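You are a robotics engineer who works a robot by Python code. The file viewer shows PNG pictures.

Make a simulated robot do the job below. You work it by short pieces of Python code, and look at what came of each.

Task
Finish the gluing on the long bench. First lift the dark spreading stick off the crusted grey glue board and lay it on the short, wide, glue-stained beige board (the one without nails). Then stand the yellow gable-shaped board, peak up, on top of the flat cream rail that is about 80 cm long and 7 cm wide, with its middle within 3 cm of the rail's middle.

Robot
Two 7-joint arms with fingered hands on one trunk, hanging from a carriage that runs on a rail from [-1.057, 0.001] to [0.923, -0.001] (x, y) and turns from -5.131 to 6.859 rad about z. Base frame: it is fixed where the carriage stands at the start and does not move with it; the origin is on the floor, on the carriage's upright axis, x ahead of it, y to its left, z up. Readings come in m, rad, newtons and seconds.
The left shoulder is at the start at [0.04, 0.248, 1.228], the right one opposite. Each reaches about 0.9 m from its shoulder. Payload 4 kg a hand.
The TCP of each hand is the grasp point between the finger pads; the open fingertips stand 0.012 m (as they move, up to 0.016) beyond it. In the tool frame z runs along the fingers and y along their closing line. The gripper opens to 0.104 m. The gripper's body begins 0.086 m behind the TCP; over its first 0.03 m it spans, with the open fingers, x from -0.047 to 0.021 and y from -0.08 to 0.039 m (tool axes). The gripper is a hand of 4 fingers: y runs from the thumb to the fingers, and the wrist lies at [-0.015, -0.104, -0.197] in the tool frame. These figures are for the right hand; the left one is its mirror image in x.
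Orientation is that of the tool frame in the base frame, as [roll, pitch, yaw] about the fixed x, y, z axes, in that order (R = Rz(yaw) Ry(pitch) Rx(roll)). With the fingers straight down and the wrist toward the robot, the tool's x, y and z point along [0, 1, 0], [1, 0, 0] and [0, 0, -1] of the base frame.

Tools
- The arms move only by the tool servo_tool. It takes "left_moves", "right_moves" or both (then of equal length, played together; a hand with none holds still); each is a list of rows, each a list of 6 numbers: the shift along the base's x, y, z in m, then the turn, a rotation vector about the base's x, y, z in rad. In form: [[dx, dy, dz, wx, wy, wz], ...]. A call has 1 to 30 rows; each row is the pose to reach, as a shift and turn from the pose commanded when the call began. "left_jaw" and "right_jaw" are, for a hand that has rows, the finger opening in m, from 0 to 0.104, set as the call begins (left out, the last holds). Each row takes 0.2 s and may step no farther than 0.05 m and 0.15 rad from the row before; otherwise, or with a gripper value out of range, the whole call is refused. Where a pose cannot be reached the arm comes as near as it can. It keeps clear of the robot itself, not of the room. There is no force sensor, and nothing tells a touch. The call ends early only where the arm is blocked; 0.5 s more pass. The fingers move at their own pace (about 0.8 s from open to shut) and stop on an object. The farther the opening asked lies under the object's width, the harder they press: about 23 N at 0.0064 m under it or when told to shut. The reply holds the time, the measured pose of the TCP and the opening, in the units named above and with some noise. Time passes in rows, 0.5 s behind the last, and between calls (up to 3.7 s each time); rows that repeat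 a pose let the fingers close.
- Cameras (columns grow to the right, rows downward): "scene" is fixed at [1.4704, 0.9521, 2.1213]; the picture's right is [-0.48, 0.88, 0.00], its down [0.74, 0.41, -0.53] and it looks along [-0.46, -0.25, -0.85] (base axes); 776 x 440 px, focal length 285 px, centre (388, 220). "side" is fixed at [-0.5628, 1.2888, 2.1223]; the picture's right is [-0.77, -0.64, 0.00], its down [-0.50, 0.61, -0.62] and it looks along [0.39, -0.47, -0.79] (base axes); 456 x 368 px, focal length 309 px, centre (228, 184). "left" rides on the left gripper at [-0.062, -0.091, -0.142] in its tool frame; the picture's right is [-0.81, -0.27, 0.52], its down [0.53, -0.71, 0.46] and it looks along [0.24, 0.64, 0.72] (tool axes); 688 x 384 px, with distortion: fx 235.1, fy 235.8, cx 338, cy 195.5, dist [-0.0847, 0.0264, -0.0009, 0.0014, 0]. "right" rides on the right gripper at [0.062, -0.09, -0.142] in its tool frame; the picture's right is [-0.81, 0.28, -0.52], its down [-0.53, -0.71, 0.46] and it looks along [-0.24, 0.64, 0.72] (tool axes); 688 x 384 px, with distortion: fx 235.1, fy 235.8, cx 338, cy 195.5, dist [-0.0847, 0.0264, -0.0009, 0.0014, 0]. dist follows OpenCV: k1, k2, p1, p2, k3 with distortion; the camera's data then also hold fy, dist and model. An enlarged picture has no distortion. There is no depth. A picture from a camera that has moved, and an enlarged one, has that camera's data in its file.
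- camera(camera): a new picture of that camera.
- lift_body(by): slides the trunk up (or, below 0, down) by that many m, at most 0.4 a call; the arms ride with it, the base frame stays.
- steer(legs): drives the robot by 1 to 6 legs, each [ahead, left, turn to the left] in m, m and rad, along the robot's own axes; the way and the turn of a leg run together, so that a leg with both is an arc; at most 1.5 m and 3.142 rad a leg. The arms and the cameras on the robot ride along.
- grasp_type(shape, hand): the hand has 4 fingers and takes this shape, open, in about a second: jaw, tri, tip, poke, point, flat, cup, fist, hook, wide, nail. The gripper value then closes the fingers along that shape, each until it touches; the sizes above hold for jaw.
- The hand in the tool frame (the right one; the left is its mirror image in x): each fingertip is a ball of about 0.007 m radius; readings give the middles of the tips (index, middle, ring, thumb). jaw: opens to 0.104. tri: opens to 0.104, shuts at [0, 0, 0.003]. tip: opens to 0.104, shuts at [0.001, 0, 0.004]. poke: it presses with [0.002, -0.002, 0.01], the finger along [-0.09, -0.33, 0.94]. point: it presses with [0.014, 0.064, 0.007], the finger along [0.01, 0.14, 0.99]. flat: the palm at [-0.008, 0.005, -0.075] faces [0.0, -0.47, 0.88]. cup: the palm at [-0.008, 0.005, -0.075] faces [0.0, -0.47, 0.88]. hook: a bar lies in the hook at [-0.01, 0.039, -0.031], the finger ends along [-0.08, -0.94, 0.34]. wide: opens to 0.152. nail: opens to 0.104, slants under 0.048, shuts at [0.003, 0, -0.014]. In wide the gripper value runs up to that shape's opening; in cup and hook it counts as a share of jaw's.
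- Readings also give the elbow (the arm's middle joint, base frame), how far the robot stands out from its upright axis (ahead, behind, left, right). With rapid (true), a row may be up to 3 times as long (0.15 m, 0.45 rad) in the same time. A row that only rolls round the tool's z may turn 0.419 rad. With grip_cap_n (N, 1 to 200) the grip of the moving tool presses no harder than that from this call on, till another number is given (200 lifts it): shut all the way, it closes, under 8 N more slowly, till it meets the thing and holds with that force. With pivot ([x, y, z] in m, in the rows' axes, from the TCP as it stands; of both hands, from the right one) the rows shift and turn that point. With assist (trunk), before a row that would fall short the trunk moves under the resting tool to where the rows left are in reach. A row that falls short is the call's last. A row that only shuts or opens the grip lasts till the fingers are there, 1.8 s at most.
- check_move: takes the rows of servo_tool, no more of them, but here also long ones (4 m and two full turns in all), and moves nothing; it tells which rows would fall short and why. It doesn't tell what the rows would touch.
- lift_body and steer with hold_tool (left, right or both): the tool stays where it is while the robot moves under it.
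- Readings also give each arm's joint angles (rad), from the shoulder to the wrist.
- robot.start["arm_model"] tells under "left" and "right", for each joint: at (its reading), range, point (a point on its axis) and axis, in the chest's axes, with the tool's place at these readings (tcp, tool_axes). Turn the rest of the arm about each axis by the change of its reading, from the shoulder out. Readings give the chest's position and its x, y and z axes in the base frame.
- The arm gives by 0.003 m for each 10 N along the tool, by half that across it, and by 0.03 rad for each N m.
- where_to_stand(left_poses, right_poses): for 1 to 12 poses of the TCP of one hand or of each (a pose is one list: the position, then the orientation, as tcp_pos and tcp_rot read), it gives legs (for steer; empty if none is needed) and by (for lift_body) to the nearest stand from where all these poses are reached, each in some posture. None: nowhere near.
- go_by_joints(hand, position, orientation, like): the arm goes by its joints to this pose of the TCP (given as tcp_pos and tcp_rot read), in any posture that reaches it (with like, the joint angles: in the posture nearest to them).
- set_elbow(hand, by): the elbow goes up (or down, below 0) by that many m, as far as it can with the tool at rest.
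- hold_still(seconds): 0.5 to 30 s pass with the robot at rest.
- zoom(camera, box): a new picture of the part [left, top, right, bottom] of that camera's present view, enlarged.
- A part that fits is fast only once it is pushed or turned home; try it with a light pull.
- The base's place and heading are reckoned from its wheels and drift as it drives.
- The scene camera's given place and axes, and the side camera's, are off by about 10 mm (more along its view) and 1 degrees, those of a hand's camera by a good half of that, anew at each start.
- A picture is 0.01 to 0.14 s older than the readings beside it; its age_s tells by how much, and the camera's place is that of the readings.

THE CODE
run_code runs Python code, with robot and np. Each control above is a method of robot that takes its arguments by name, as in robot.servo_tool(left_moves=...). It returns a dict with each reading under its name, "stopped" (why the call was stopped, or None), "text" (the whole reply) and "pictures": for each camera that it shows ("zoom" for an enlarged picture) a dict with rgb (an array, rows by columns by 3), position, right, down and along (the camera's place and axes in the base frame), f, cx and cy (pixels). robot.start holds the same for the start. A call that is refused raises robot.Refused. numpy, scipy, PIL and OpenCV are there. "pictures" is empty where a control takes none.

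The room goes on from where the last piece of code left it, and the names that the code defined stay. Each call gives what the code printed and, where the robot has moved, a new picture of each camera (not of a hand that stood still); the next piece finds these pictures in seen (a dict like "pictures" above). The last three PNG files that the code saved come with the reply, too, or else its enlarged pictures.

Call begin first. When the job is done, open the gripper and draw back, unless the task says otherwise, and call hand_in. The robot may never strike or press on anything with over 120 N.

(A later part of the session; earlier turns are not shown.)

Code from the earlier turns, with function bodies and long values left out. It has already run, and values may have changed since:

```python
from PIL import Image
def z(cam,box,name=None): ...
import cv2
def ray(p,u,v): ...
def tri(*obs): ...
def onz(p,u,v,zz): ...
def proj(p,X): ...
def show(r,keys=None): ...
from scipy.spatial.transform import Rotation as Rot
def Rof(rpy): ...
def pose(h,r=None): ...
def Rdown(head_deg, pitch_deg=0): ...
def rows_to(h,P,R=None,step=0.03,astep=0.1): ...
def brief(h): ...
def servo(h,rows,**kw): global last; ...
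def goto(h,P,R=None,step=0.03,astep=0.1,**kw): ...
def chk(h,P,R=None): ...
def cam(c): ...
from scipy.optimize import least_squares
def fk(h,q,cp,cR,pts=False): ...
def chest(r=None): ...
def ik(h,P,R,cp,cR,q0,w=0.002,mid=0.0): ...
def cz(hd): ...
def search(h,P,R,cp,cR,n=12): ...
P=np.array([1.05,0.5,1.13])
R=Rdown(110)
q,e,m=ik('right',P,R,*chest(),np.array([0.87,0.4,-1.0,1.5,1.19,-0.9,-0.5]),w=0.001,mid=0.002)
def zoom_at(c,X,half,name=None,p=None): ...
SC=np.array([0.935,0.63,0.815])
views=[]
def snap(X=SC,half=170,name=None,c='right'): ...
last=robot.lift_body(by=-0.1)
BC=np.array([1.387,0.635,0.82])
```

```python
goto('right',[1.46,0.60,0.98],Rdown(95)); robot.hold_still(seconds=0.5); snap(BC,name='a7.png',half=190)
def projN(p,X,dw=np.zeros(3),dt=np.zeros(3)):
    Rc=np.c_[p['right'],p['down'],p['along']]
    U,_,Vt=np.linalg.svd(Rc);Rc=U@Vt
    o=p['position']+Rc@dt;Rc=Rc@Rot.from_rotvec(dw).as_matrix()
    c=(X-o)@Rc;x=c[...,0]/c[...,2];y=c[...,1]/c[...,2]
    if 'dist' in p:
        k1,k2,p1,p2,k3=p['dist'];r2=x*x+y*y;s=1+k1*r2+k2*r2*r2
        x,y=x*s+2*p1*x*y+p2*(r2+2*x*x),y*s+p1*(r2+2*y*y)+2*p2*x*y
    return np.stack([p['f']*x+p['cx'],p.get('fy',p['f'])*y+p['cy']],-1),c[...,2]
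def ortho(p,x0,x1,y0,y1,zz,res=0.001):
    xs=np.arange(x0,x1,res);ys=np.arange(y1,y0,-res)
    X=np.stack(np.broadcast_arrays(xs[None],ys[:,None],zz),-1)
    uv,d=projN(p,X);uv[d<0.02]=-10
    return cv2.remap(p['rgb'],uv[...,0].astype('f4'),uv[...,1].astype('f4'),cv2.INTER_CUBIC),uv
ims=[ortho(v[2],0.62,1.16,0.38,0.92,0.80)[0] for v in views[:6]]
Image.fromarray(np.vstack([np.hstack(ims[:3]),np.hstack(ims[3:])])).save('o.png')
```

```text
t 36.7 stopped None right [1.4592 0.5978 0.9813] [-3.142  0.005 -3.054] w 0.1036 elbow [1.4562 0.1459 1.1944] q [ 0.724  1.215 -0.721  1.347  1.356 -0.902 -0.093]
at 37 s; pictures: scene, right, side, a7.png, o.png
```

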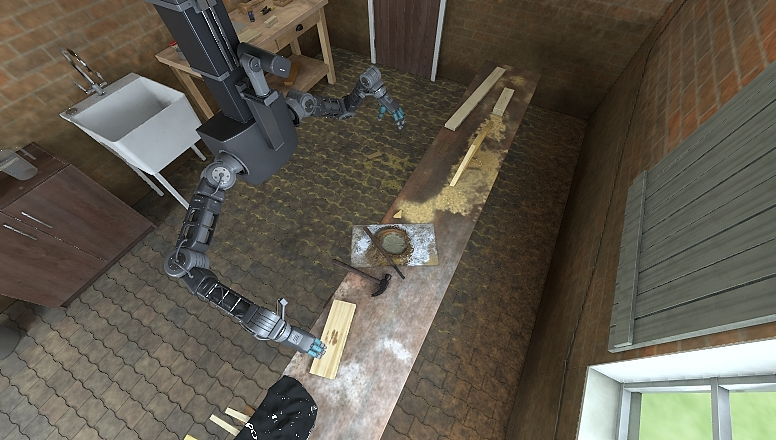

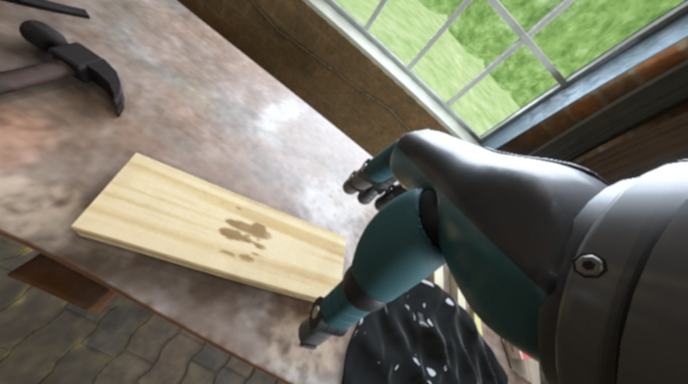

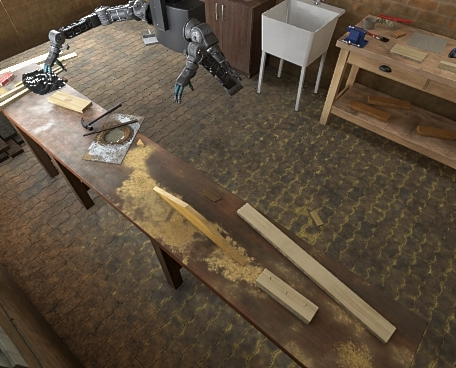

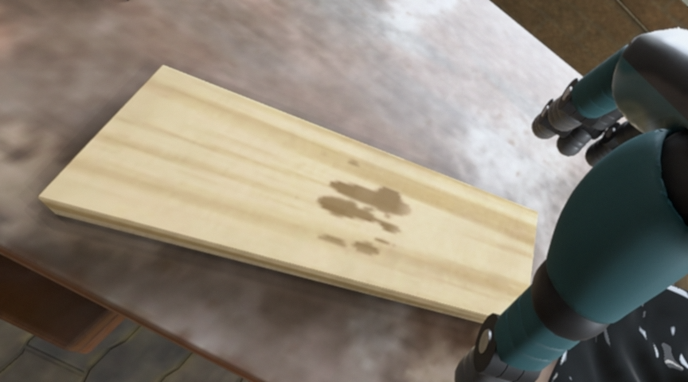

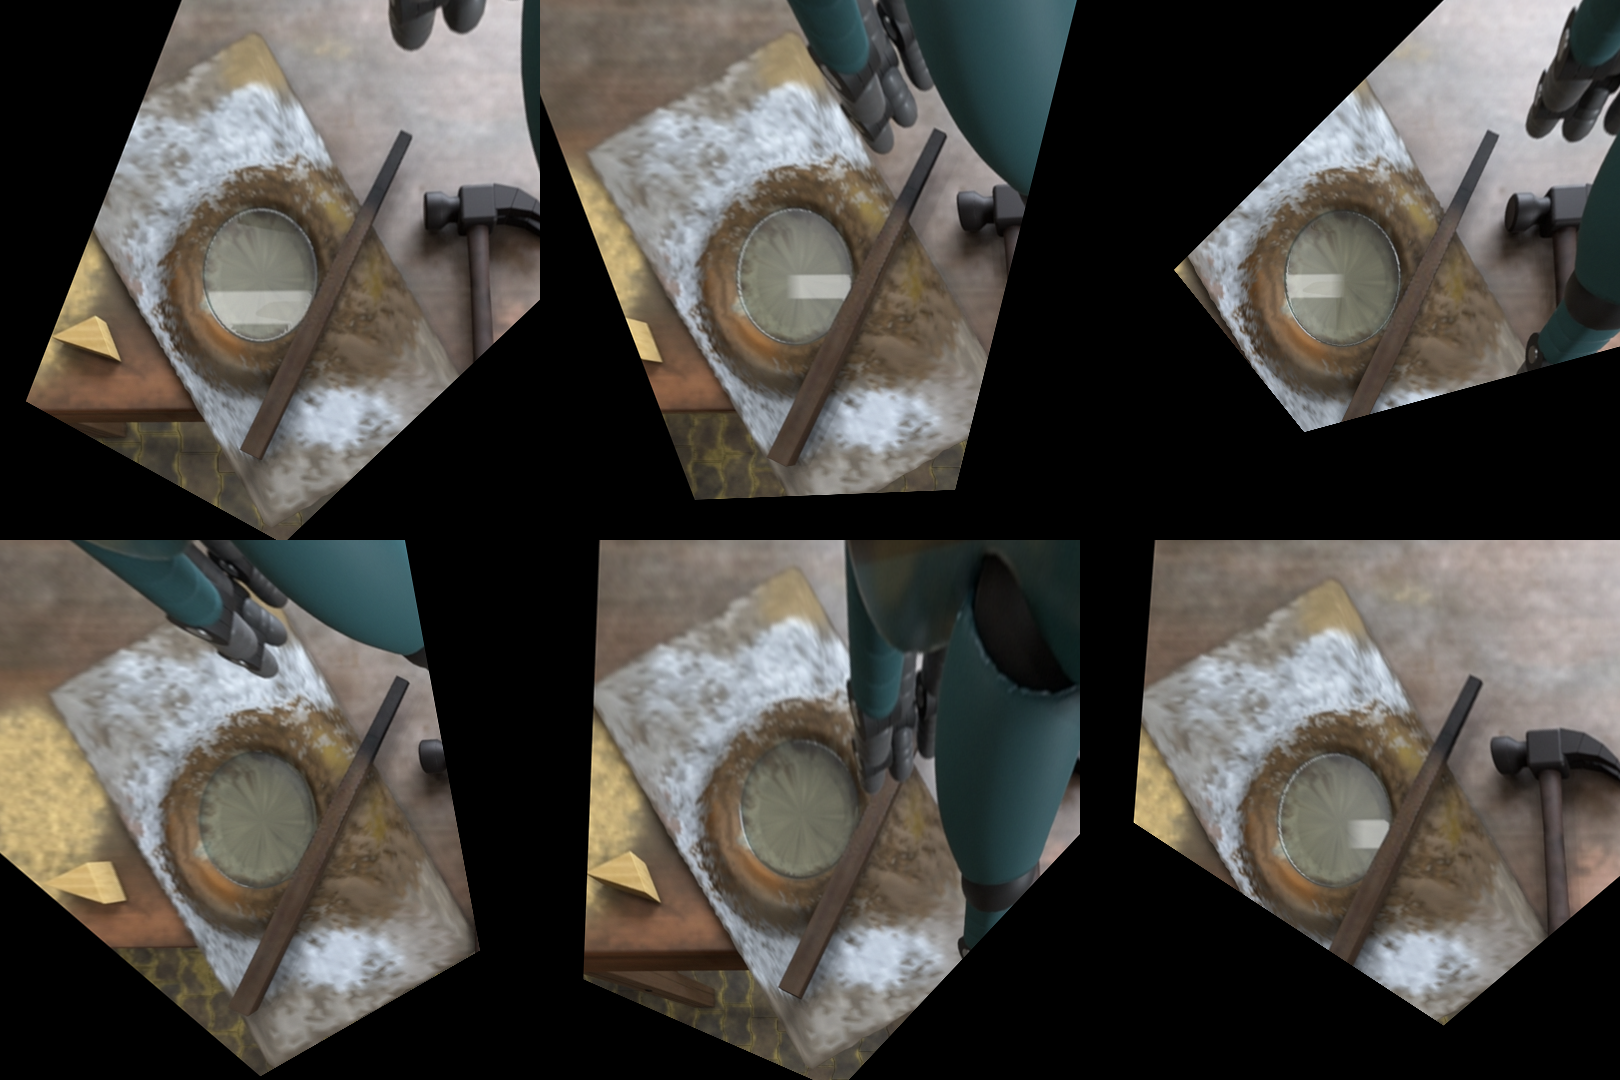

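```python
def handmask(p,raw):
    # polygon of the hand in the raw right picture
    poly=np.array([[335,175],[400,122],[440,122],[600,165],[688,150],[688,384],[530,384],[445,275],[360,330],[315,358],[290,345],[300,305],[335,280],[360,215],[338,200]],np.int32)
    m=np.ones((384,688),np.uint8);cv2.fillPoly(m,[poly],0);return m
def tracks_for(ids,box,zz,res=0.001,win=14,srch=16,grid=14):
    G={};UV={};M={}
    for i in ids:
        c,raw,zp=views[i]
        im,uv=ortho(zp,*box,zz,res);_,uvr=ortho(raw,*box,zz,res)
        H,W=zp['rgb'].shape[:2]
        m=(uv[...,0]>2)&(uv[...,0]<W-3)&(uv[...,1]>2)&(uv[...,1]<H-3)
        hm=handmask(zp,raw)
        if c=='left': hm=hm[:,::-1].copy()
        m&=cv2.remap(hm,uvr[...,0].astype('f4'),uvr[...,1].astype('f4'),cv2.INTER_NEAREST)>0
        g=cv2.cvtColor(im,cv2.COLOR_RGB2GRAY).astype('f4');g=cv2.GaussianBlur(g,(0,0),1.0)-cv2.GaussianBlur(g,(0,0),6)
        G[i]=g;UV[i]=uv;M[i]=cv2.erode(m.astype('u1'),np.ones((2*win+1,2*win+1)))>0
    T=[];H,W=G[ids[0]].shape;b=win+srch
    for y in range(b,H-b,grid):
        for x in range(b,W-b,grid):
            ok=[i for i in ids if M[i][y,x]]
            if len(ok)<3: continue
            ref=ok[0] if ids[0] not in ok else ids[0]
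            t=G[ref][y-win:y+win+1,x-win:x+win+1]
            gx,gy=np.gradient(t);ev=np.linalg.eigvalsh([[np.mean(gx*gx),np.mean(gx*gy)],[np.mean(gx*gy),np.mean(gy*gy)]])
            if ev[0]<0.15 or ev[0]/ev[1]<0.2: continue
            ob=[(ref,UV[ref][y,x])]
            for j in ok:
                if j==ref: continue
                s=cv2.matchTemplate(G[j][y-b:y+b+1,x-b:x+b+1],t,cv2.TM_CCOEFF_NORMED)
                _,mx,_,(px,py)=cv2.minMaxLoc(s)
                if mx<0.8 or px in(0,2*srch) or py in(0,2*srch): continue
                dx=0.5*(s[py,px-1]-s[py,px+1])/(s[py,px-1]-2*s[py,px]+s[py,px+1]);dy=0.5*(s[py-1,px]-s[py+1,px])/(s[py-1,px]-2*s[py,px]+s[py+1,px])
                xx=x+px-srch+dx;yy=y+py-srch+dy
                if not M[j][int(yy),int(xx)]: continue
                ob.append((j,projN(views[j][2],np.array([box[0]+xx*res,box[3]-yy*res,zz]))[0]))
            if len(ob)>=3: T.append(ob)
    return T
T=tracks_for([1,0,2,3,4,5],(0.62,1.16,0.38,0.92),0.80)
print(len(T),np.bincount([len(t) for t in T]))
def corr(p,x):
    Rc=np.c_[p['right'],p['down'],p['along']];U,_,Vt=np.linalg.svd(Rc);Rc=U@Vt
    q=dict(p);q['position']=p['position']+Rc@x[3:6];Rn=Rc@Rot.from_rotvec(x[:3]).as_matrix()
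    q['right'],q['down'],q['along']=Rn.T;return q
def ba(T,ids,x0=np.zeros(6),sr=0.001,st=0.0004):
    n=len(T);vi=np.array([o[0] for t in T for o in t]);ti=np.array([k for k,t in enumerate(T) for o in t]);uv=np.array([o[1] for t in T for o in t])
    def solve(x):
        O=np.zeros((len(vi),3));D=np.zeros((len(vi),3));C={}
        for k,i in enumerate(ids):
            p=corr(views[i][2],x[:6]+x[6+6*k:12+6*k]);C[i]=p;m=vi==i
            d=p['along']+np.outer((uv[m,0]-p['cx'])/p['f'],p['right'])+np.outer((uv[m,1]-p['cy'])/p['f'],p['down'])
            D[m]=d/np.linalg.norm(d,axis=1)[:,None];O[m]=p['position']
        Mx=np.eye(3)-D[:,:,None]*D[:,None,:];A=np.zeros((n,3,3));b=np.zeros((n,3))
        np.add.at(A,ti,Mx);np.add.at(b,ti,np.einsum('nij,nj->ni',Mx,O))
        X=np.linalg.solve(A,b[...,None])[...,0];v=X[ti]-O
        e=np.einsum('nij,nj->ni',Mx,v)/np.linalg.norm(v,axis=1)[:,None]
        return X,e,C
    def f(x):
        X,e,C=solve(x);e=e/0.002;e=e/np.sqrt(np.sqrt(1+(e**2).sum(1)))[:,None]
        return np.r_[e.ravel(),(x[:3]-x0[:3])/0.01,(x[3:6]-x0[3:])/0.005,(x[6:].reshape(-1,6)/np.r_[[sr]*3,[st]*3]).ravel()]
    s=least_squares(f,np.r_[x0,np.zeros(6*len(ids))],x_scale=0.001)
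    X,e,C=solve(s.x);cov=np.linalg.inv(s.jac.T@s.jac)
    print('mount',s.x[:6],'sd',np.sqrt(np.diag(cov))[:6],'median err',np.median(np.linalg.norm(e,axis=1)));print(s.x[6:].reshape(-1,6))
    er=np.zeros(n);np.maximum.at(er,ti,np.linalg.norm(e,axis=1))
    return s.x,X,er,C
xb,X,er,C=ba(T,[0,1,2,3,4,5])
import matplotlib;matplotlib.use('Agg');import matplotlib.pyplot as plt
plt.figure(figsize=(11,11));plt.imshow(ortho(C[0],0.62,1.16,0.38,0.92,0.80)[0],extent=(0.62,1.16,0.38,0.92))
for Xi,e in zip(X,er):
    if e<0.003: plt.text(Xi[0],Xi[1],'%d'%round(Xi[2]*1000-700),color='r',fontsize=8,ha='center',va='center')
plt.tight_layout();plt.savefig('h.png')
```

```text
461 [  0   0   0 124 149 141  47]
mount [-0.0065 -0.0039  0.0081  0.0027 -0.0047  0.0038] sd [0.0018 0.0015 0.0017 0.0026 0.0024 0.0036] median err 0.0002763246674759544
[[-0.0006 -0.0002 -0.0015  0.0001  0.0002  0.0002]
 [ 0.0001  0.0002 -0.0008  0.0003  0.0009 -0.0003]
 [-0.     -0.0007  0.0005 -0.0004 -0.0001 -0.0001]
 [ 0.0008  0.      0.0013 -0.     -0.0009 -0.0001]
 [-0.0014  0.0003  0.0004 -0.0001 -0.0003  0.0005]
 [ 0.001   0.0003  0.0003  0.0001  0.0001 -0.0001]]
Traceback (most recent call last):
  File "code11", line 67, in <module>
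    import matplotlib;matplotlib.use('Agg');import matplotlib.pyplot as plt
    ^^^^^^^^^^^^^^^^^
ModuleNotFoundError: No module named 'matplotlib'
at 37 s; pictures: none, as the robot has not moved
```

```python
def Rt(head,pitch=0,roll=0):
    R=Rdown(head,pitch);return R*Rot.from_euler('y',np.radians(roll))
goto('right',[1.05,0.58,1.02],Rdown(120))
for P,R in [([0.95,0.55,1.0],Rt(120,-25,0)),([1.0,0.66,0.96],Rt(135,0,-30)),([1.03,0.62,0.98],Rt(125,-10,25)),([1.0,0.62,0.98],Rt(130,25,0))]:
    q,e,m=ik('right',np.array(P),R,*chest(),np.array(last['right_joint angles']));print('ik',e,m)
    if e<0.003 and m>0.1:
        goto('right',P,R); robot.hold_still(seconds=0.5); i=snap(half=190,name='b%d.png'%len(views))
print(len(views))
```

```text
t 40.4 stopped None right [1.0501 0.5821 1.0192] [-3.141  0.008 -2.621] w 0.1036 elbow [1.3602 0.2554 1.1384] q [ 0.927  0.733 -0.932  1.815  0.922 -1.225  0.361]
ik 1.769289423761834e-05 0.3802006836218359
t 41.8 stopped None right [0.9512 0.5489 1.0012] [-2.7   -0.008 -2.617] w 0.1036 elbow [1.2401 0.3271 1.1471] q [ 1.11   0.319 -1.079  1.456  1.004 -1.634  0.426]
ik 1.5040514583169625e-05 0.895026735685571
t 44.3 stopped None right [1.0012 0.6602 0.9587] [ 3.14   0.526 -2.354] w 0.1036 elbow [1.2892 0.3041 1.1366] q [ 1.052  0.494 -1.258  1.548  0.496 -1.054  0.169]
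ik 2.207923950383305e-05 0.7040516391684162
t 47.4 stopped None right [1.0309 0.6183 0.9805] [-2.95  -0.431 -2.614] w 0.1036 elbow [1.3033 0.2966 1.1386] q [ 1.011  0.527 -0.927  1.241  1.419 -1.239  0.049]
ik 3.226048110340804e-05 0.7811458358335013
t 49.9 stopped None right [0.9975 0.62   0.9815] [ 2.704 -0.003 -2.444] w 0.1036 elbow [1.3527 0.2262 1.0918] q [ 0.723  0.707 -0.916  1.733  0.843 -0.602  0.147]
12
at 50 s; pictures: scene, right, side, b9.png, b10.png, b11.png
```

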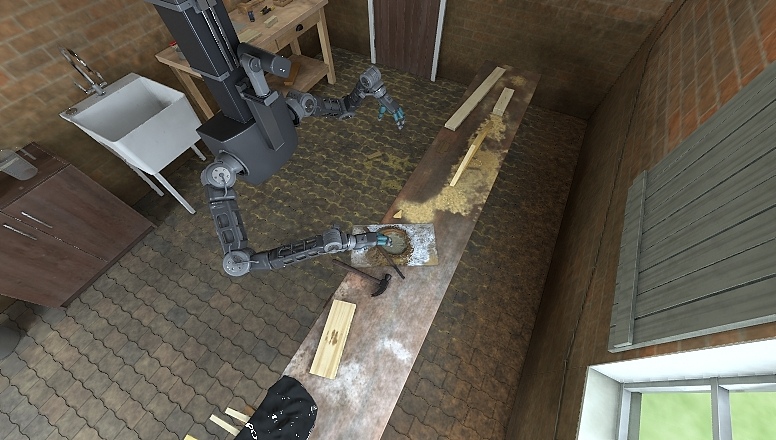

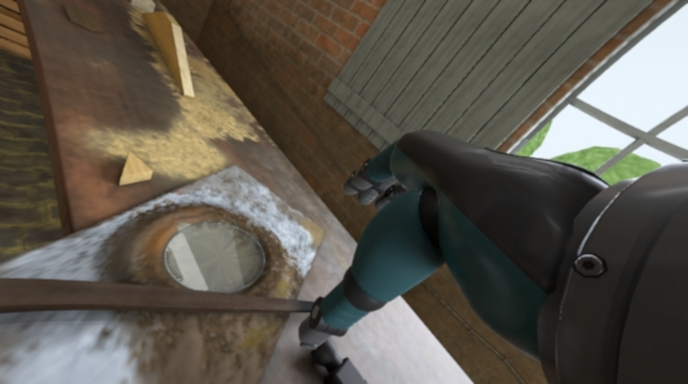

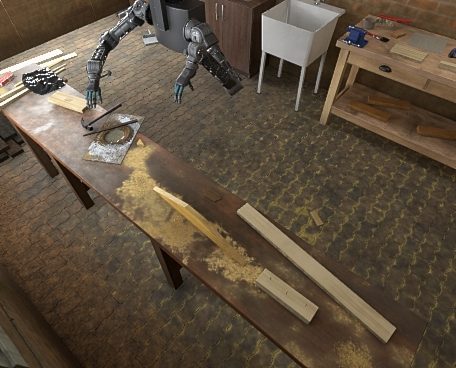

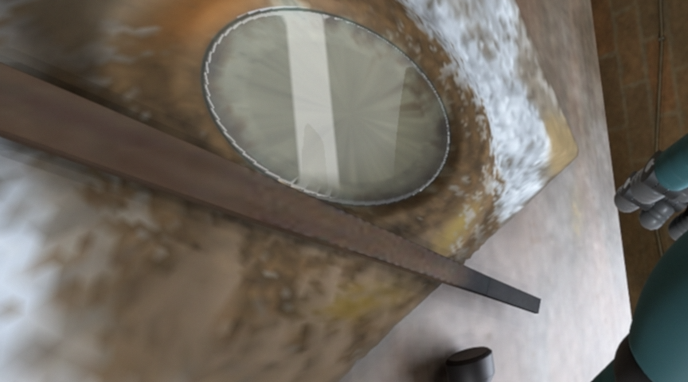

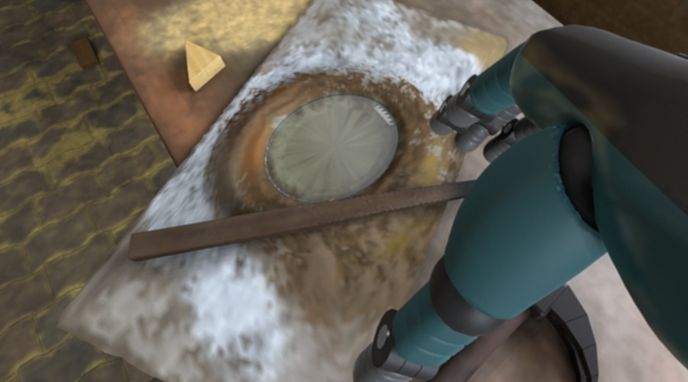

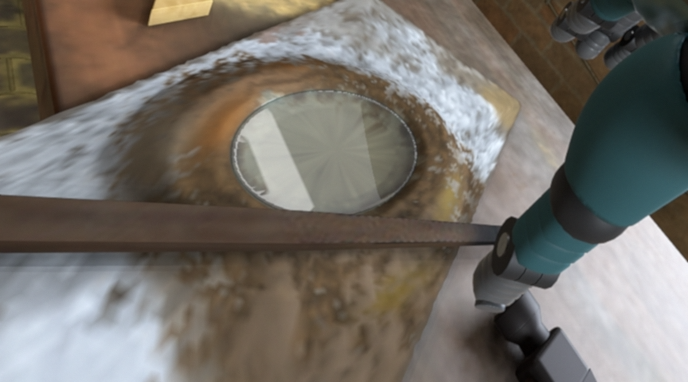

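```python
ids=[1,0,2,3,4,5,8,9,10,11]
T=tracks_for(ids,(0.62,1.16,0.38,0.92),0.80,win=11,grid=12)
print(len(T),np.bincount([len(t) for t in T]))
xb,X,er,C=ba(T,ids)
MR=xb[:6]
def draw_h(p,box,zz,X,er,res=0.0004,name='h.png'):
    im=ortho(p,*box,zz,res)[0].copy()
    for Xi,e in zip(X,er):
        if e<0.002: cv2.putText(im,'%d'%round(Xi[2]*1000-700),(int((Xi[0]-box[0])/res)-10,int((box[3]-Xi[1])/res)+4),cv2.FONT_HERSHEY_SIMPLEX,0.36,(255,0,0),1,cv2.LINE_AA)
    Image.fromarray(im).save(name)
draw_h(C[0],(0.74,1.10,0.44,0.84),0.80,X,er)
print('stickA1',tri((C[0],118,238),(C[1],86,93),(C[4],139,205),(C[10],131,234),(C[3],152,31)))
print('stickA2',tri((C[0],121,265),(C[1],67,113),(C[4],139,234),(C[10],129,259),(C[3],126,37)))
print('stickB1',tri((C[0],516,176),(C[1],528,270),(C[2],520,100),(C[3],508,342),(C[9],540,299)))
print('stickB2',tri((C[0],519,186),(C[1],528,281),(C[2],527,108),(C[3],501,353),(C[9],538,312)))
c6=corr(views[6][2],MR);c7=corr(views[7][2],MR)
print('beige',tri((c6,133,140),(c7,164,66)),tri((c6,118,288),(c7,40,197)),tri((c6,510,152),(c7,538,213)),tri((c6,345,166),(c7,354,163)),tri((c6,391,230),(c7,366,248)),tri((c6,126,297),(c7,56,213)),sep='\n')
```

```text
776 [  0   0   0 115  99 138  97 139 106  50  32]
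mount [-0.0057 -0.0052  0.0088  0.0019 -0.0038  0.0053] sd [0.001  0.0009 0.0011 0.0004 0.0004 0.0005] median err 0.0002991255191815052
[[ 0.0007  0.0003 -0.0006  0.0005  0.001  -0.0004]
 [-0.0005 -0.0001 -0.0019  0.0003  0.0004  0.0002]
 [-0.0004 -0.0006  0.0006 -0.0004 -0.0002 -0.0003]
 [ 0.0013  0.0005  0.0011  0.0002 -0.0009 -0.0003]
 [-0.001   0.0005  0.0002 -0.0001 -0.0003  0.0003]
 [ 0.0008  0.0003 -0.0001  0.0001 -0.     -0.    ]
 [-0.0005  0.      0.0007 -0.0002  0.0001  0.0009]
 [ 0.0001 -0.     -0.0001  0.0005 -0.0005  0.0006]
 [-0.0001 -0.0005  0.0002 -0.0003  0.     -0.0008]
 [-0.0005 -0.0005  0.     -0.0007  0.0004 -0.0002]]
stickA1 (array([0.8679, 0.4701, 0.8278]), [0.0003, 0.0005, 0.0001, 0.0003, 0.0007])
stickA2 (array([0.8841, 0.4614, 0.8265]), [0.0006, 0.0006, 0.0012, 0.0008, 0.0016])
stickB1 (array([1.0203, 0.7711, 0.822 ]), [0.0002, 0.0006, 0.0006, 0.0003, 0.0006])
stickB2 (array([1.03  , 0.7665, 0.8213]), [0.0009, 0.0006, 0.0005, 0.0004, 0.0003])
beige
(array([1.2361, 0.6364, 0.8244]), [0.0005, 0.0005])
(array([1.2627, 0.5395, 0.8254]), [0.0001, 0.0001])
(array([1.5207, 0.7027, 0.8418]), [0.0009, 0.0009])
(array([1.3713, 0.6527, 0.8264]), [0.0005, 0.0005])
(array([1.4156, 0.6031, 0.8295]), [0.0004, 0.0004])
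(array([1.264 , 0.5391, 0.8034]), [0.0004, 0.0004])
at 50 s; pictures: h.png
```

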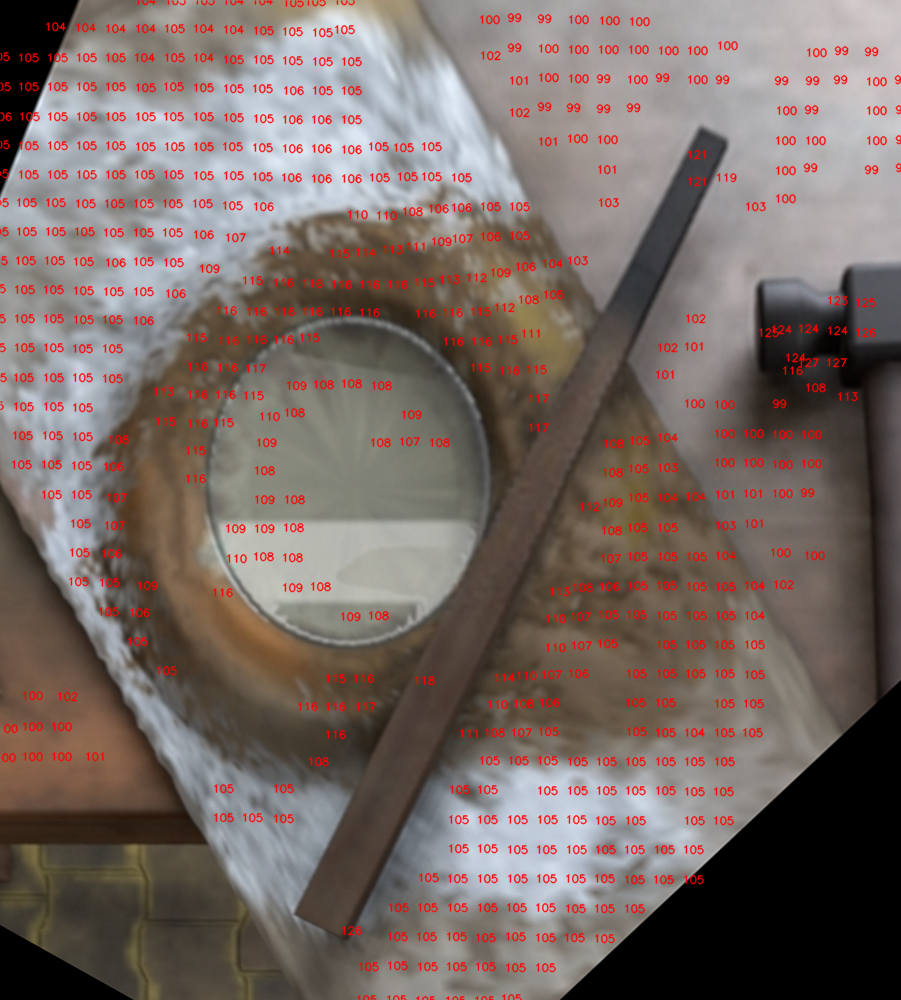

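```python
A0=np.array([0.876,0.4658,0.827]);B0=np.array([1.0252,0.7688,0.8217])
u=(B0-A0);u[2]=0;Ls=np.linalg.norm(u);u/=Ls;hs=np.degrees(np.arctan2(u[1],u[0]))+90;print(Ls,hs)
G=A0+u*0.06
goto('right',[G[0],G[1],0.92],Rdown(hs))
Z6=[0]*6
for sh in['tri','jaw']:
    last=robot.grasp_type(shape=sh,hand='right')
    for w in[0.05,0.036,0.018,0.01]:
        last=robot.servo_tool(right_moves=[Z6],right_jaw=w);print(sh,w,last['right_width'],last['right_fingertips'])
last=robot.servo_tool(right_moves=[Z6],right_jaw=0.036)
```

```text
0.33774197251748267 153.78393892664727
t 52.2 stopped None right [0.9043 0.5208 0.9193] [ 3.142  0.005 -2.027] w 0.1036 elbow [1.2878 0.2807 1.1044] q [ 0.899  0.494 -1.162  1.665  1.058 -1.018 -0.11 ]
tri 0.05 0.0493 [[0.008, 0.0322, 0.0037], [-0.009, 0.0317, 0.0042], [-0.0252, -0.0074, -0.0548], [-0.0001, -0.0332, 0.0027]]
tri 0.036 0.0361 [[0.0081, 0.0236, 0.0041], [-0.0091, 0.0238, 0.0031], [-0.0252, -0.0074, -0.0548], [-0.0002, -0.0246, 0.0018]]
tri 0.018 0.0161 [[0.0077, 0.012, 0.0027], [-0.0092, 0.0136, 0.0027], [-0.0246, -0.0063, -0.0577], [0.0006, -0.0113, 0.0008]]
tri 0.01 0.0093 [[0.0084, 0.0124, 0.0047], [-0.0091, 0.0123, 0.0043], [-0.025, -0.0071, -0.0563], [0.0004, -0.01, 0.0023]]
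jaw 0.05 0.0497 [[0.0064, 0.0323, 0.0042], [-0.0105, 0.0324, 0.0038], [-0.0266, 0.0329, 0.0], [0.0, -0.0332, 0.0035]]
jaw 0.036 0.0312 [[0.0059, 0.0211, 0.0047], [-0.0105, 0.0235, 0.0024], [-0.027, 0.0256, -0.0001], [0.001, -0.0186, 0.0018]]
jaw 0.018 0.0174 [[0.0059, 0.0146, 0.0042], [-0.0111, 0.0158, 0.0039], [-0.0274, 0.0169, -0.0002], [0.0, -0.0175, 0.0032]]
jaw 0.01 0.0081 [[0.0057, 0.0118, 0.0042], [-0.0115, 0.0122, 0.0051], [-0.0275, 0.0128, -0.0007], [0.0001, -0.0118, 0.0024]]
at 65 s; pictures: scene, right, side
```

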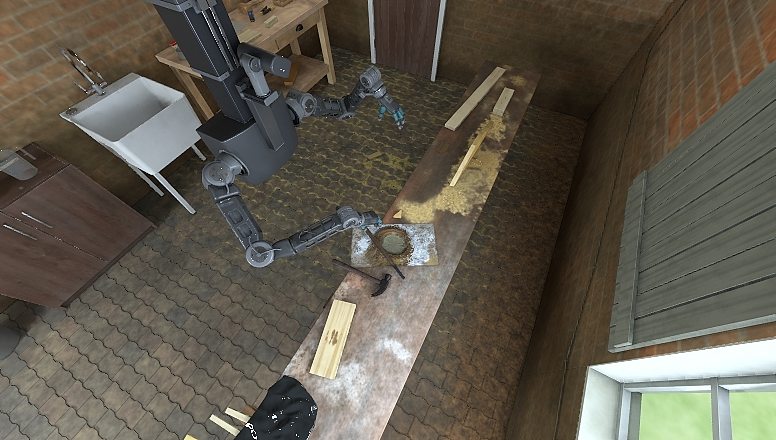

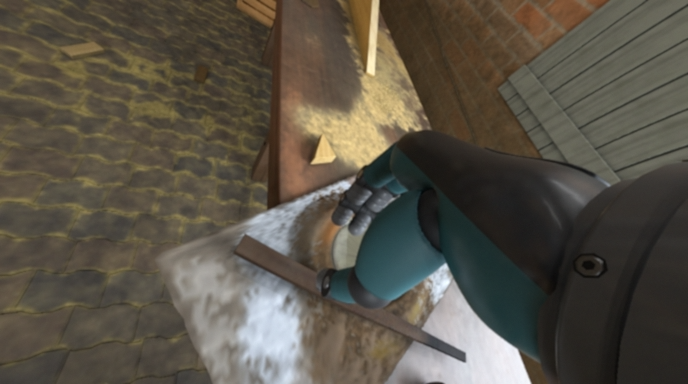

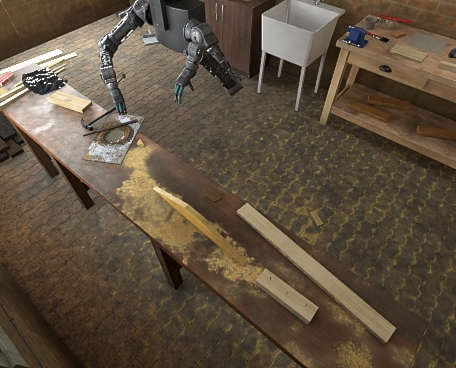

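```python
last=robot.grasp_type(shape='tri',hand='right')
last=robot.servo_tool(right_moves=[Z6],right_jaw=0.04)
def meas(h,n=4):
    global last
    P=[];Q=[]
    for i in range(n):
        r=robot.camera(camera=h)
        if h+'_tcp_pos' not in r: r=robot.hold_still(seconds=0.5)
        P.append(r[h+'_tcp_pos']);Q.append(r[h+'_tcp_rot'])
    last=dict(r);last[h+'_tcp_pos']=np.mean(P,0);last[h+'_tcp_rot']=Rot.from_euler('xyz',Q).mean().as_euler('xyz')
    return pose(h)
G=A0+u*0.052
goto('right',[G[0],G[1],0.86],Rdown(hs),step=0.015)
meas('right');brief('right');print(G,last['right_fingertips'])
def overlay(p,pts,name,col=(255,0,0),lines=None):
    im=p['rgb'].copy()
    for X in pts:
        a=projN(p,np.array(X))[0];cv2.circle(im,(int(round(a[0])),int(round(a[1]))),3,col,1,cv2.LINE_AA)
    for a,b in (lines or []):
        a=projN(p,np.array(a))[0];b=projN(p,np.array(b))[0];cv2.line(im,tuple(int(round(k)) for k in a),tuple(int(round(k)) for k in b),(0,255,0),1,cv2.LINE_AA)
    Image.fromarray(im).save(name)
def tips(h):
    p,R=pose(h);return [p+R.apply(t) for t in last[h+'_fingertips']]
zz=corr(zoom_at('right',G+[0,0,0.01],130),MR)
overlay(zz,tips('right')+[G,[0.8679,0.4701,0.8278],[0.8841,0.4614,0.8265]],'g.png',lines=[(A0,G)])
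zoom_at('left',G,58,'gl.png');
```

```text
t 69.3 stopped None right [0.8975 0.5103 0.8611] [-3.137 -0.002 -2.029] w 0.0399 elbow [1.28   0.2706 1.0818] q [ 0.841  0.468 -1.223  1.59   1.011 -0.918 -0.127]
t 71.3 stopped None right [0.8974 0.5102 0.8613] [-3.137 -0.002 -2.029] w 0.0399 elbow [1.28   0.2706 1.0818] q [ 0.841  0.468 -1.223  1.59   1.011 -0.918 -0.127]
[0.899  0.5125 0.827 ] [[0.0075, 0.0267, 0.0037], [-0.0089, 0.027, 0.0041], [-0.025, -0.0069, -0.0566], [0.0004, -0.0275, 0.0031]]
at 71 s; pictures: scene, right, side, g.png, gl.png
```

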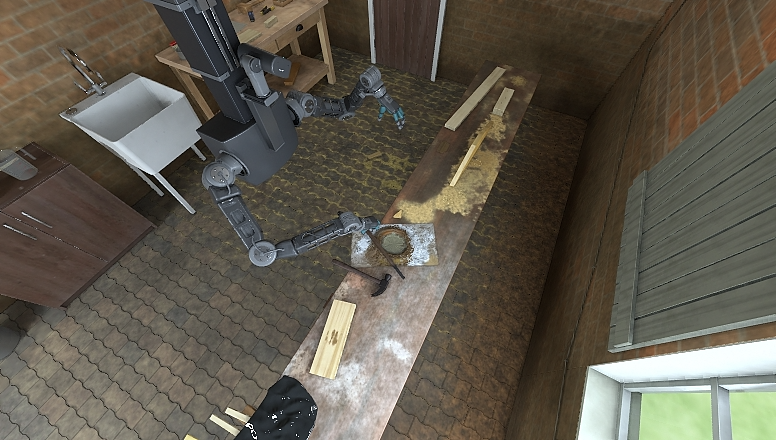

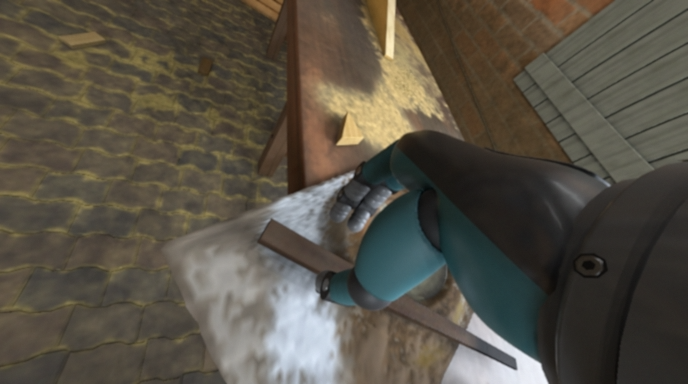

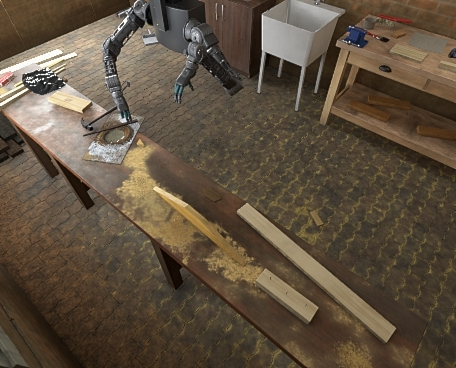

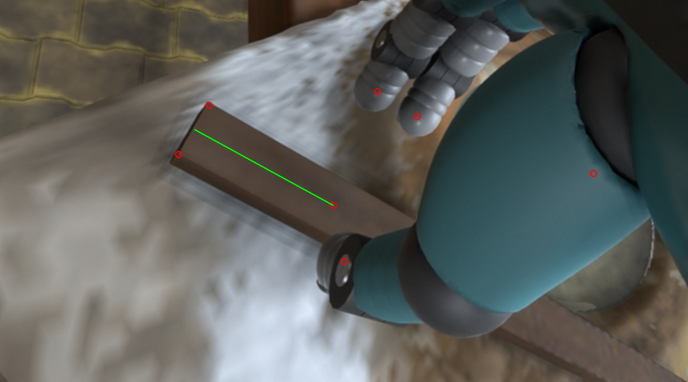

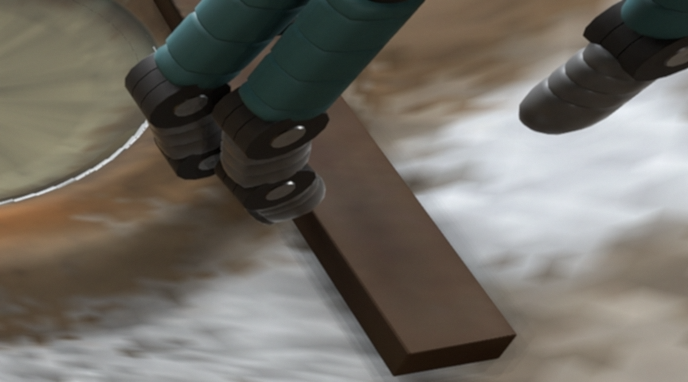

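```python
goto('right',[G[0],G[1],0.835],Rdown(hs),step=0.008)
meas('right')
goto('right',[G[0],G[1],0.8248],Rdown(hs),step=0.004)
meas('right');brief('right');print(np.array(tips('right')))
zz=corr(zoom_at('right',G,100),MR)
overlay(zz,tips('right')+[G,[0.8679,0.4701,0.8278],[0.8841,0.4614,0.8265]],'g.png',lines=[(A0,G)])
zoom_at('left',G,58,'gl.png');
```

```text
t 72.5 stopped None right [0.8987 0.5131 0.8333] [ 3.14   0.001 -2.019] w 0.0399 elbow [1.2782 0.2667 1.0726] q [ 0.812  0.452 -1.234  1.529  1.014 -0.86  -0.185]
t 75.4 stopped None right [0.8997 0.5143 0.824 ] [ 3.139  0.002 -2.029] w 0.0399 elbow [1.2739 0.2653 1.0743] q [ 0.799  0.447 -1.236  1.51   1.004 -0.843 -0.185]
t 77.5 stopped None right [0.8998 0.5142 0.8242] [ 3.139  0.002 -2.029] w 0.0399 elbow [1.2739 0.2653 1.0743] q [ 0.799  0.447 -1.236  1.511  1.004 -0.843 -0.185]
[[0.8725 0.5193 0.8205]
 [0.8795 0.5342 0.8202]
 [0.9171 0.5334 0.8808]
 [0.9242 0.5017 0.821 ]]
at 77 s; pictures: scene, right, side, g.png, gl.png
```

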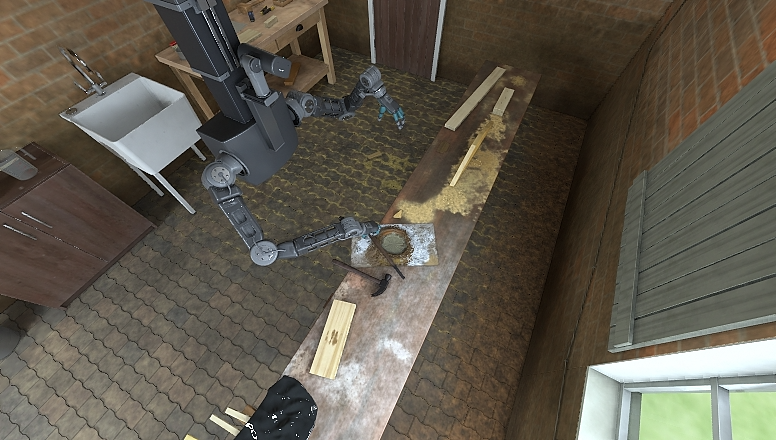

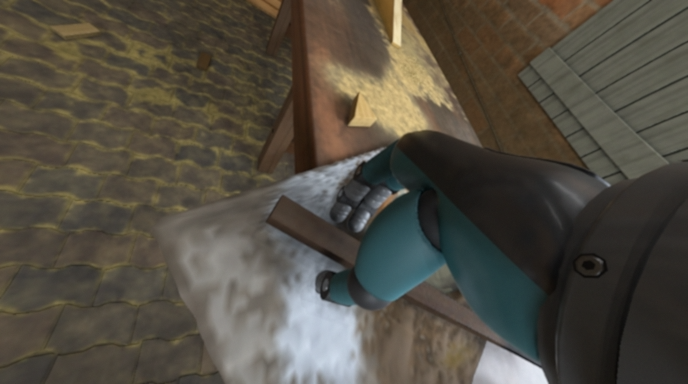

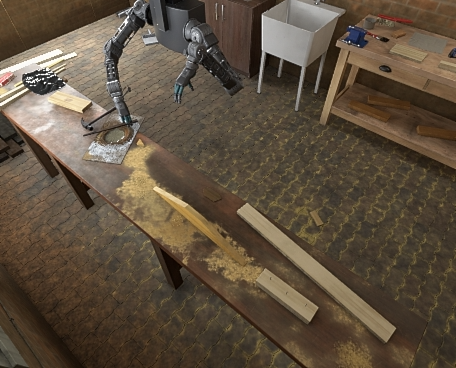

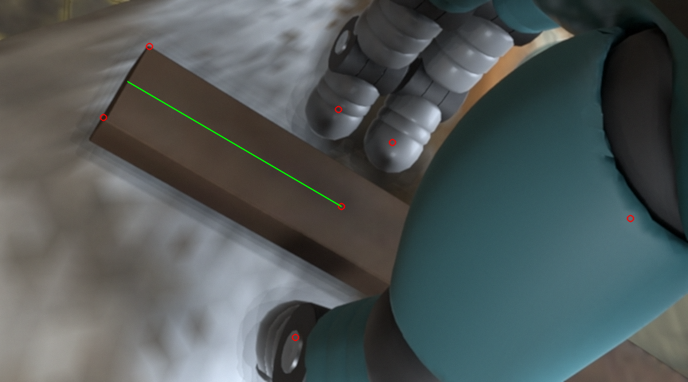

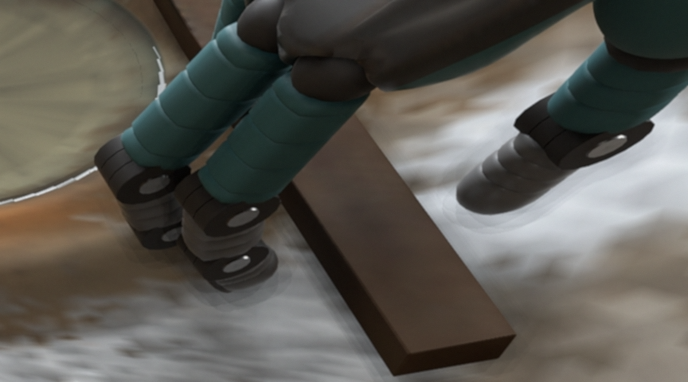

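```python
servo('right',[[0,0,0.0006,0,0,0]],right_jaw=0.026)
last=robot.hold_still(seconds=0.5);print(last['right_width'],last['right_fingertips'])
servo('right',[Z6],right_jaw=0.0,grip_cap_n=7)
meas('right');brief('right');print(last['right_fingertips']);print(np.array(tips('right')))
zz=corr(zoom_at('right',G,100),MR)
overlay(zz,tips('right')+[G,[0.8679,0.4701,0.8278],[0.8841,0.4614,0.8265]],'g.png',lines=[(A0,G)])
zoom_at('left',G,58,'gl.png');
```

```text
t 78.7 stopped None right [0.8997 0.5143 0.8242] [ 3.139  0.002 -2.029] w 0.0253 elbow [1.2739 0.2653 1.0743] q [ 0.799  0.447 -1.236  1.511  1.004 -0.843 -0.185]
0.0254 [[0.0075, 0.0205, 0.0037], [-0.0091, 0.0195, 0.0047], [-0.0253, -0.0068, -0.0552], [0.0006, -0.0214, 0.0027]]
t 80.3 stopped None right [0.8997 0.5143 0.8242] [ 3.139  0.002 -2.029] w 0.0172 elbow [1.2739 0.2653 1.0743] q [ 0.799  0.447 -1.236  1.511  1.002 -0.843 -0.185]
t 82.4 stopped None right [0.8997 0.5142 0.8242] [ 3.139  0.002 -2.029] w 0.0152 elbow [1.2739 0.2653 1.0743] q [ 0.799  0.447 -1.236  1.51   1.004 -0.843 -0.185]
[[0.0085, 0.0146, 0.0043], [-0.0092, 0.0136, 0.0041], [-0.026, -0.0034, -0.0659], [-0.0002, -0.0171, 0.0033]]
[[0.8828 0.5131 0.8199]
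 [0.8916 0.5285 0.8201]
 [0.9143 0.5359 0.8901]
 [0.9151 0.5069 0.8208]]
at 82 s; pictures: scene, right, side, g.png, gl.png
```

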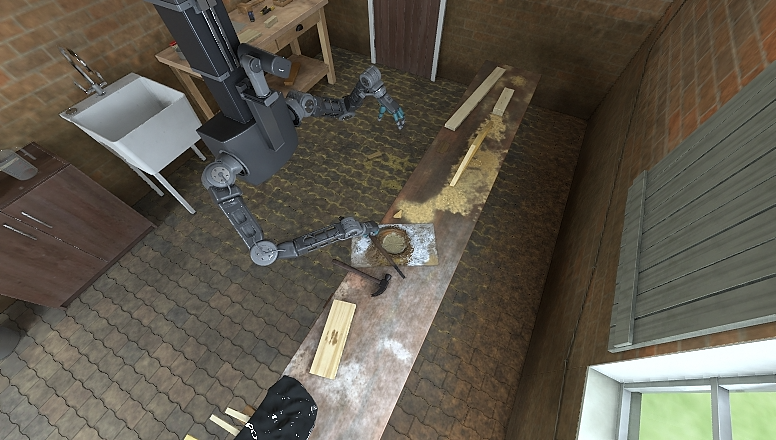

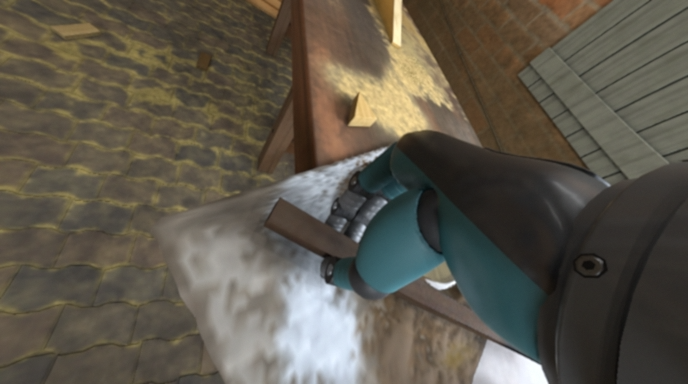

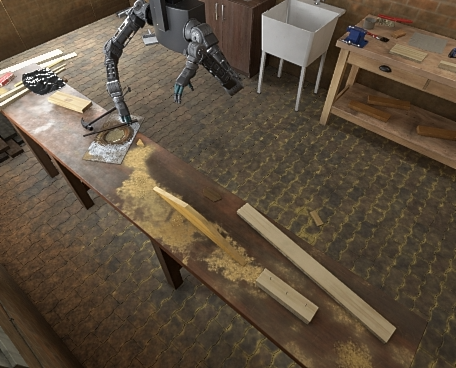

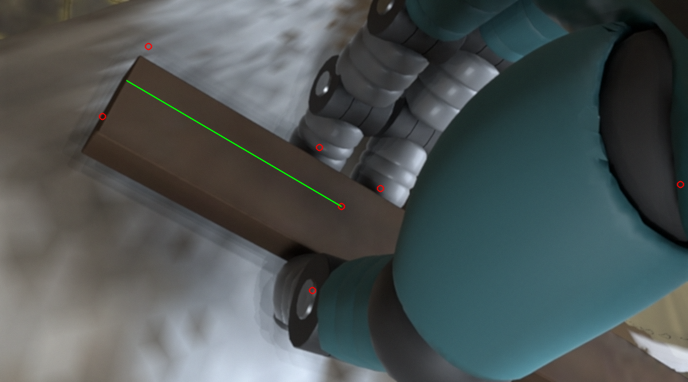

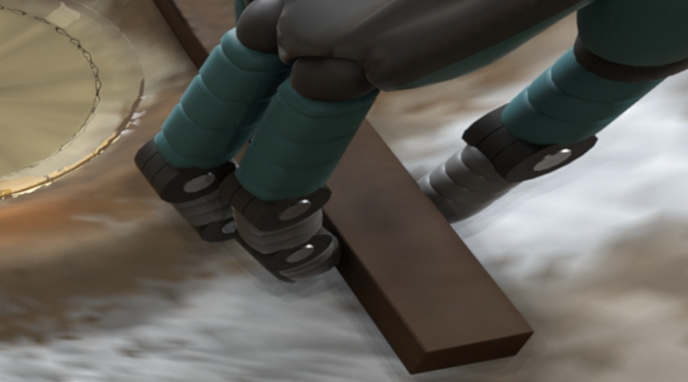

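```python
zoom_at('left',[0.88,0.65,0.81],80,'p1.png');
z('scene',[320,195,460,305],'p2.png');
z('side',[70,100,150,170],'p3.png');
```

```text
{'position': array([1.4704, 0.9521, 2.1213]), 'right': array([-0.4801,  0.8772,  0.    ]), 'down': array([ 0.745 ,  0.4077, -0.528 ]), 'along': array([-0.4632, -0.2535, -0.8492]), 'f': 1140.1, 'cx': 380.0, 'cy': 100.0, 'age_s': 0.052} (440, 776, 3)
{'position': array([-0.5628,  1.2888,  2.1223]), 'right': array([-0.7708, -0.6371,  0.    ]), 'down': array([-0.502 ,  0.6074, -0.6157]), 'along': array([ 0.3922, -0.4745, -0.788 ]), 'f': 1622.1, 'cx': 848.3, 'cy': 441.6, 'age_s': 0.025} (368, 456, 3)
at 82 s; pictures: p1.png, p2.png, p3.png
```

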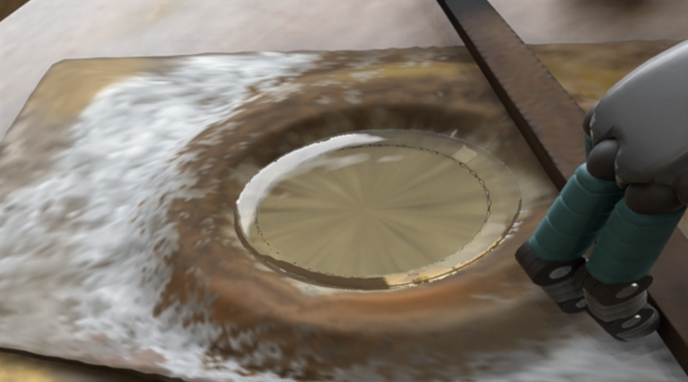

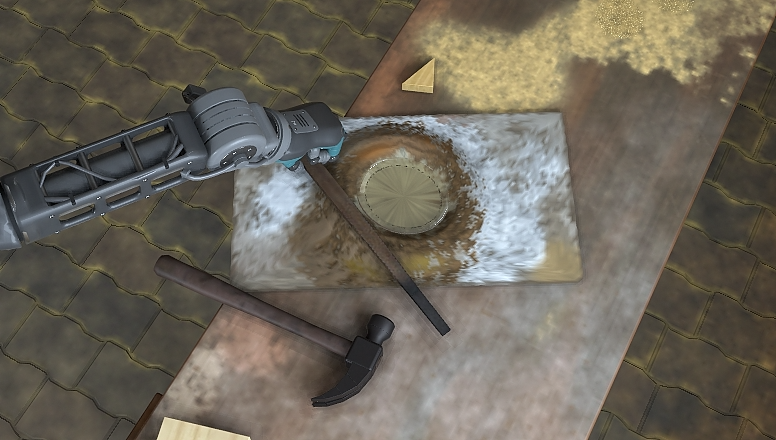

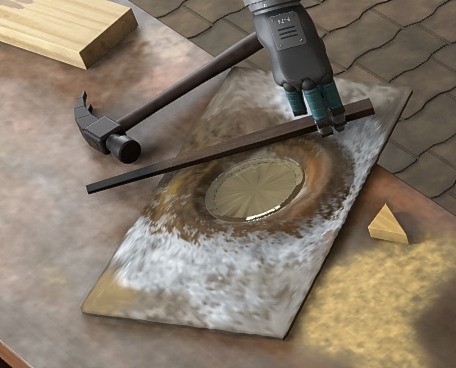

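```python
servo('right',[Z6],grip_cap_n=10)
servo('right',[[0,0,0.004*(i+1),0,0,0] for i in range(6)])
meas('right',2);print(last['right_fingertips'])
zoom_at('left',[0.94,0.6,0.83],110,'p1.png');
s=z('side',[70,100,150,170],'p3.png');
zoom_at('right',pose('right')[0],100,'p2.png');
```

```text
t 82.9 stopped None right [0.8997 0.5142 0.8241] [ 3.139  0.002 -2.029] w 0.0156 elbow [1.2739 0.2653 1.0743] q [ 0.799  0.447 -1.236  1.51   1.004 -0.843 -0.185]
t 84.5 stopped None right [0.9005 0.5148 0.8503] [ 3.139  0.002 -2.029] w 0.0146 elbow [1.2813 0.2697 1.0763] q [ 0.822  0.461 -1.22   1.562  1.007 -0.89  -0.154]
[[0.0099, 0.0133, 0.0038], [-0.0088, 0.0128, 0.0038], [-0.026, -0.0034, -0.0659], [-0.0002, -0.0171, 0.0033]]
{'position': array([-0.5628,  1.2888,  2.1223]), 'right': array([-0.7708, -0.6371,  0.    ]), 'down': array([-0.502 ,  0.6074, -0.6157]), 'along': array([ 0.3922, -0.4745, -0.788 ]), 'f': 1622.1, 'cx': 848.3, 'cy': 441.6, 'age_s': 0.039} (368, 456, 3)
at 85 s; pictures: scene, right, side, p1.png, p3.png, p2.png
```

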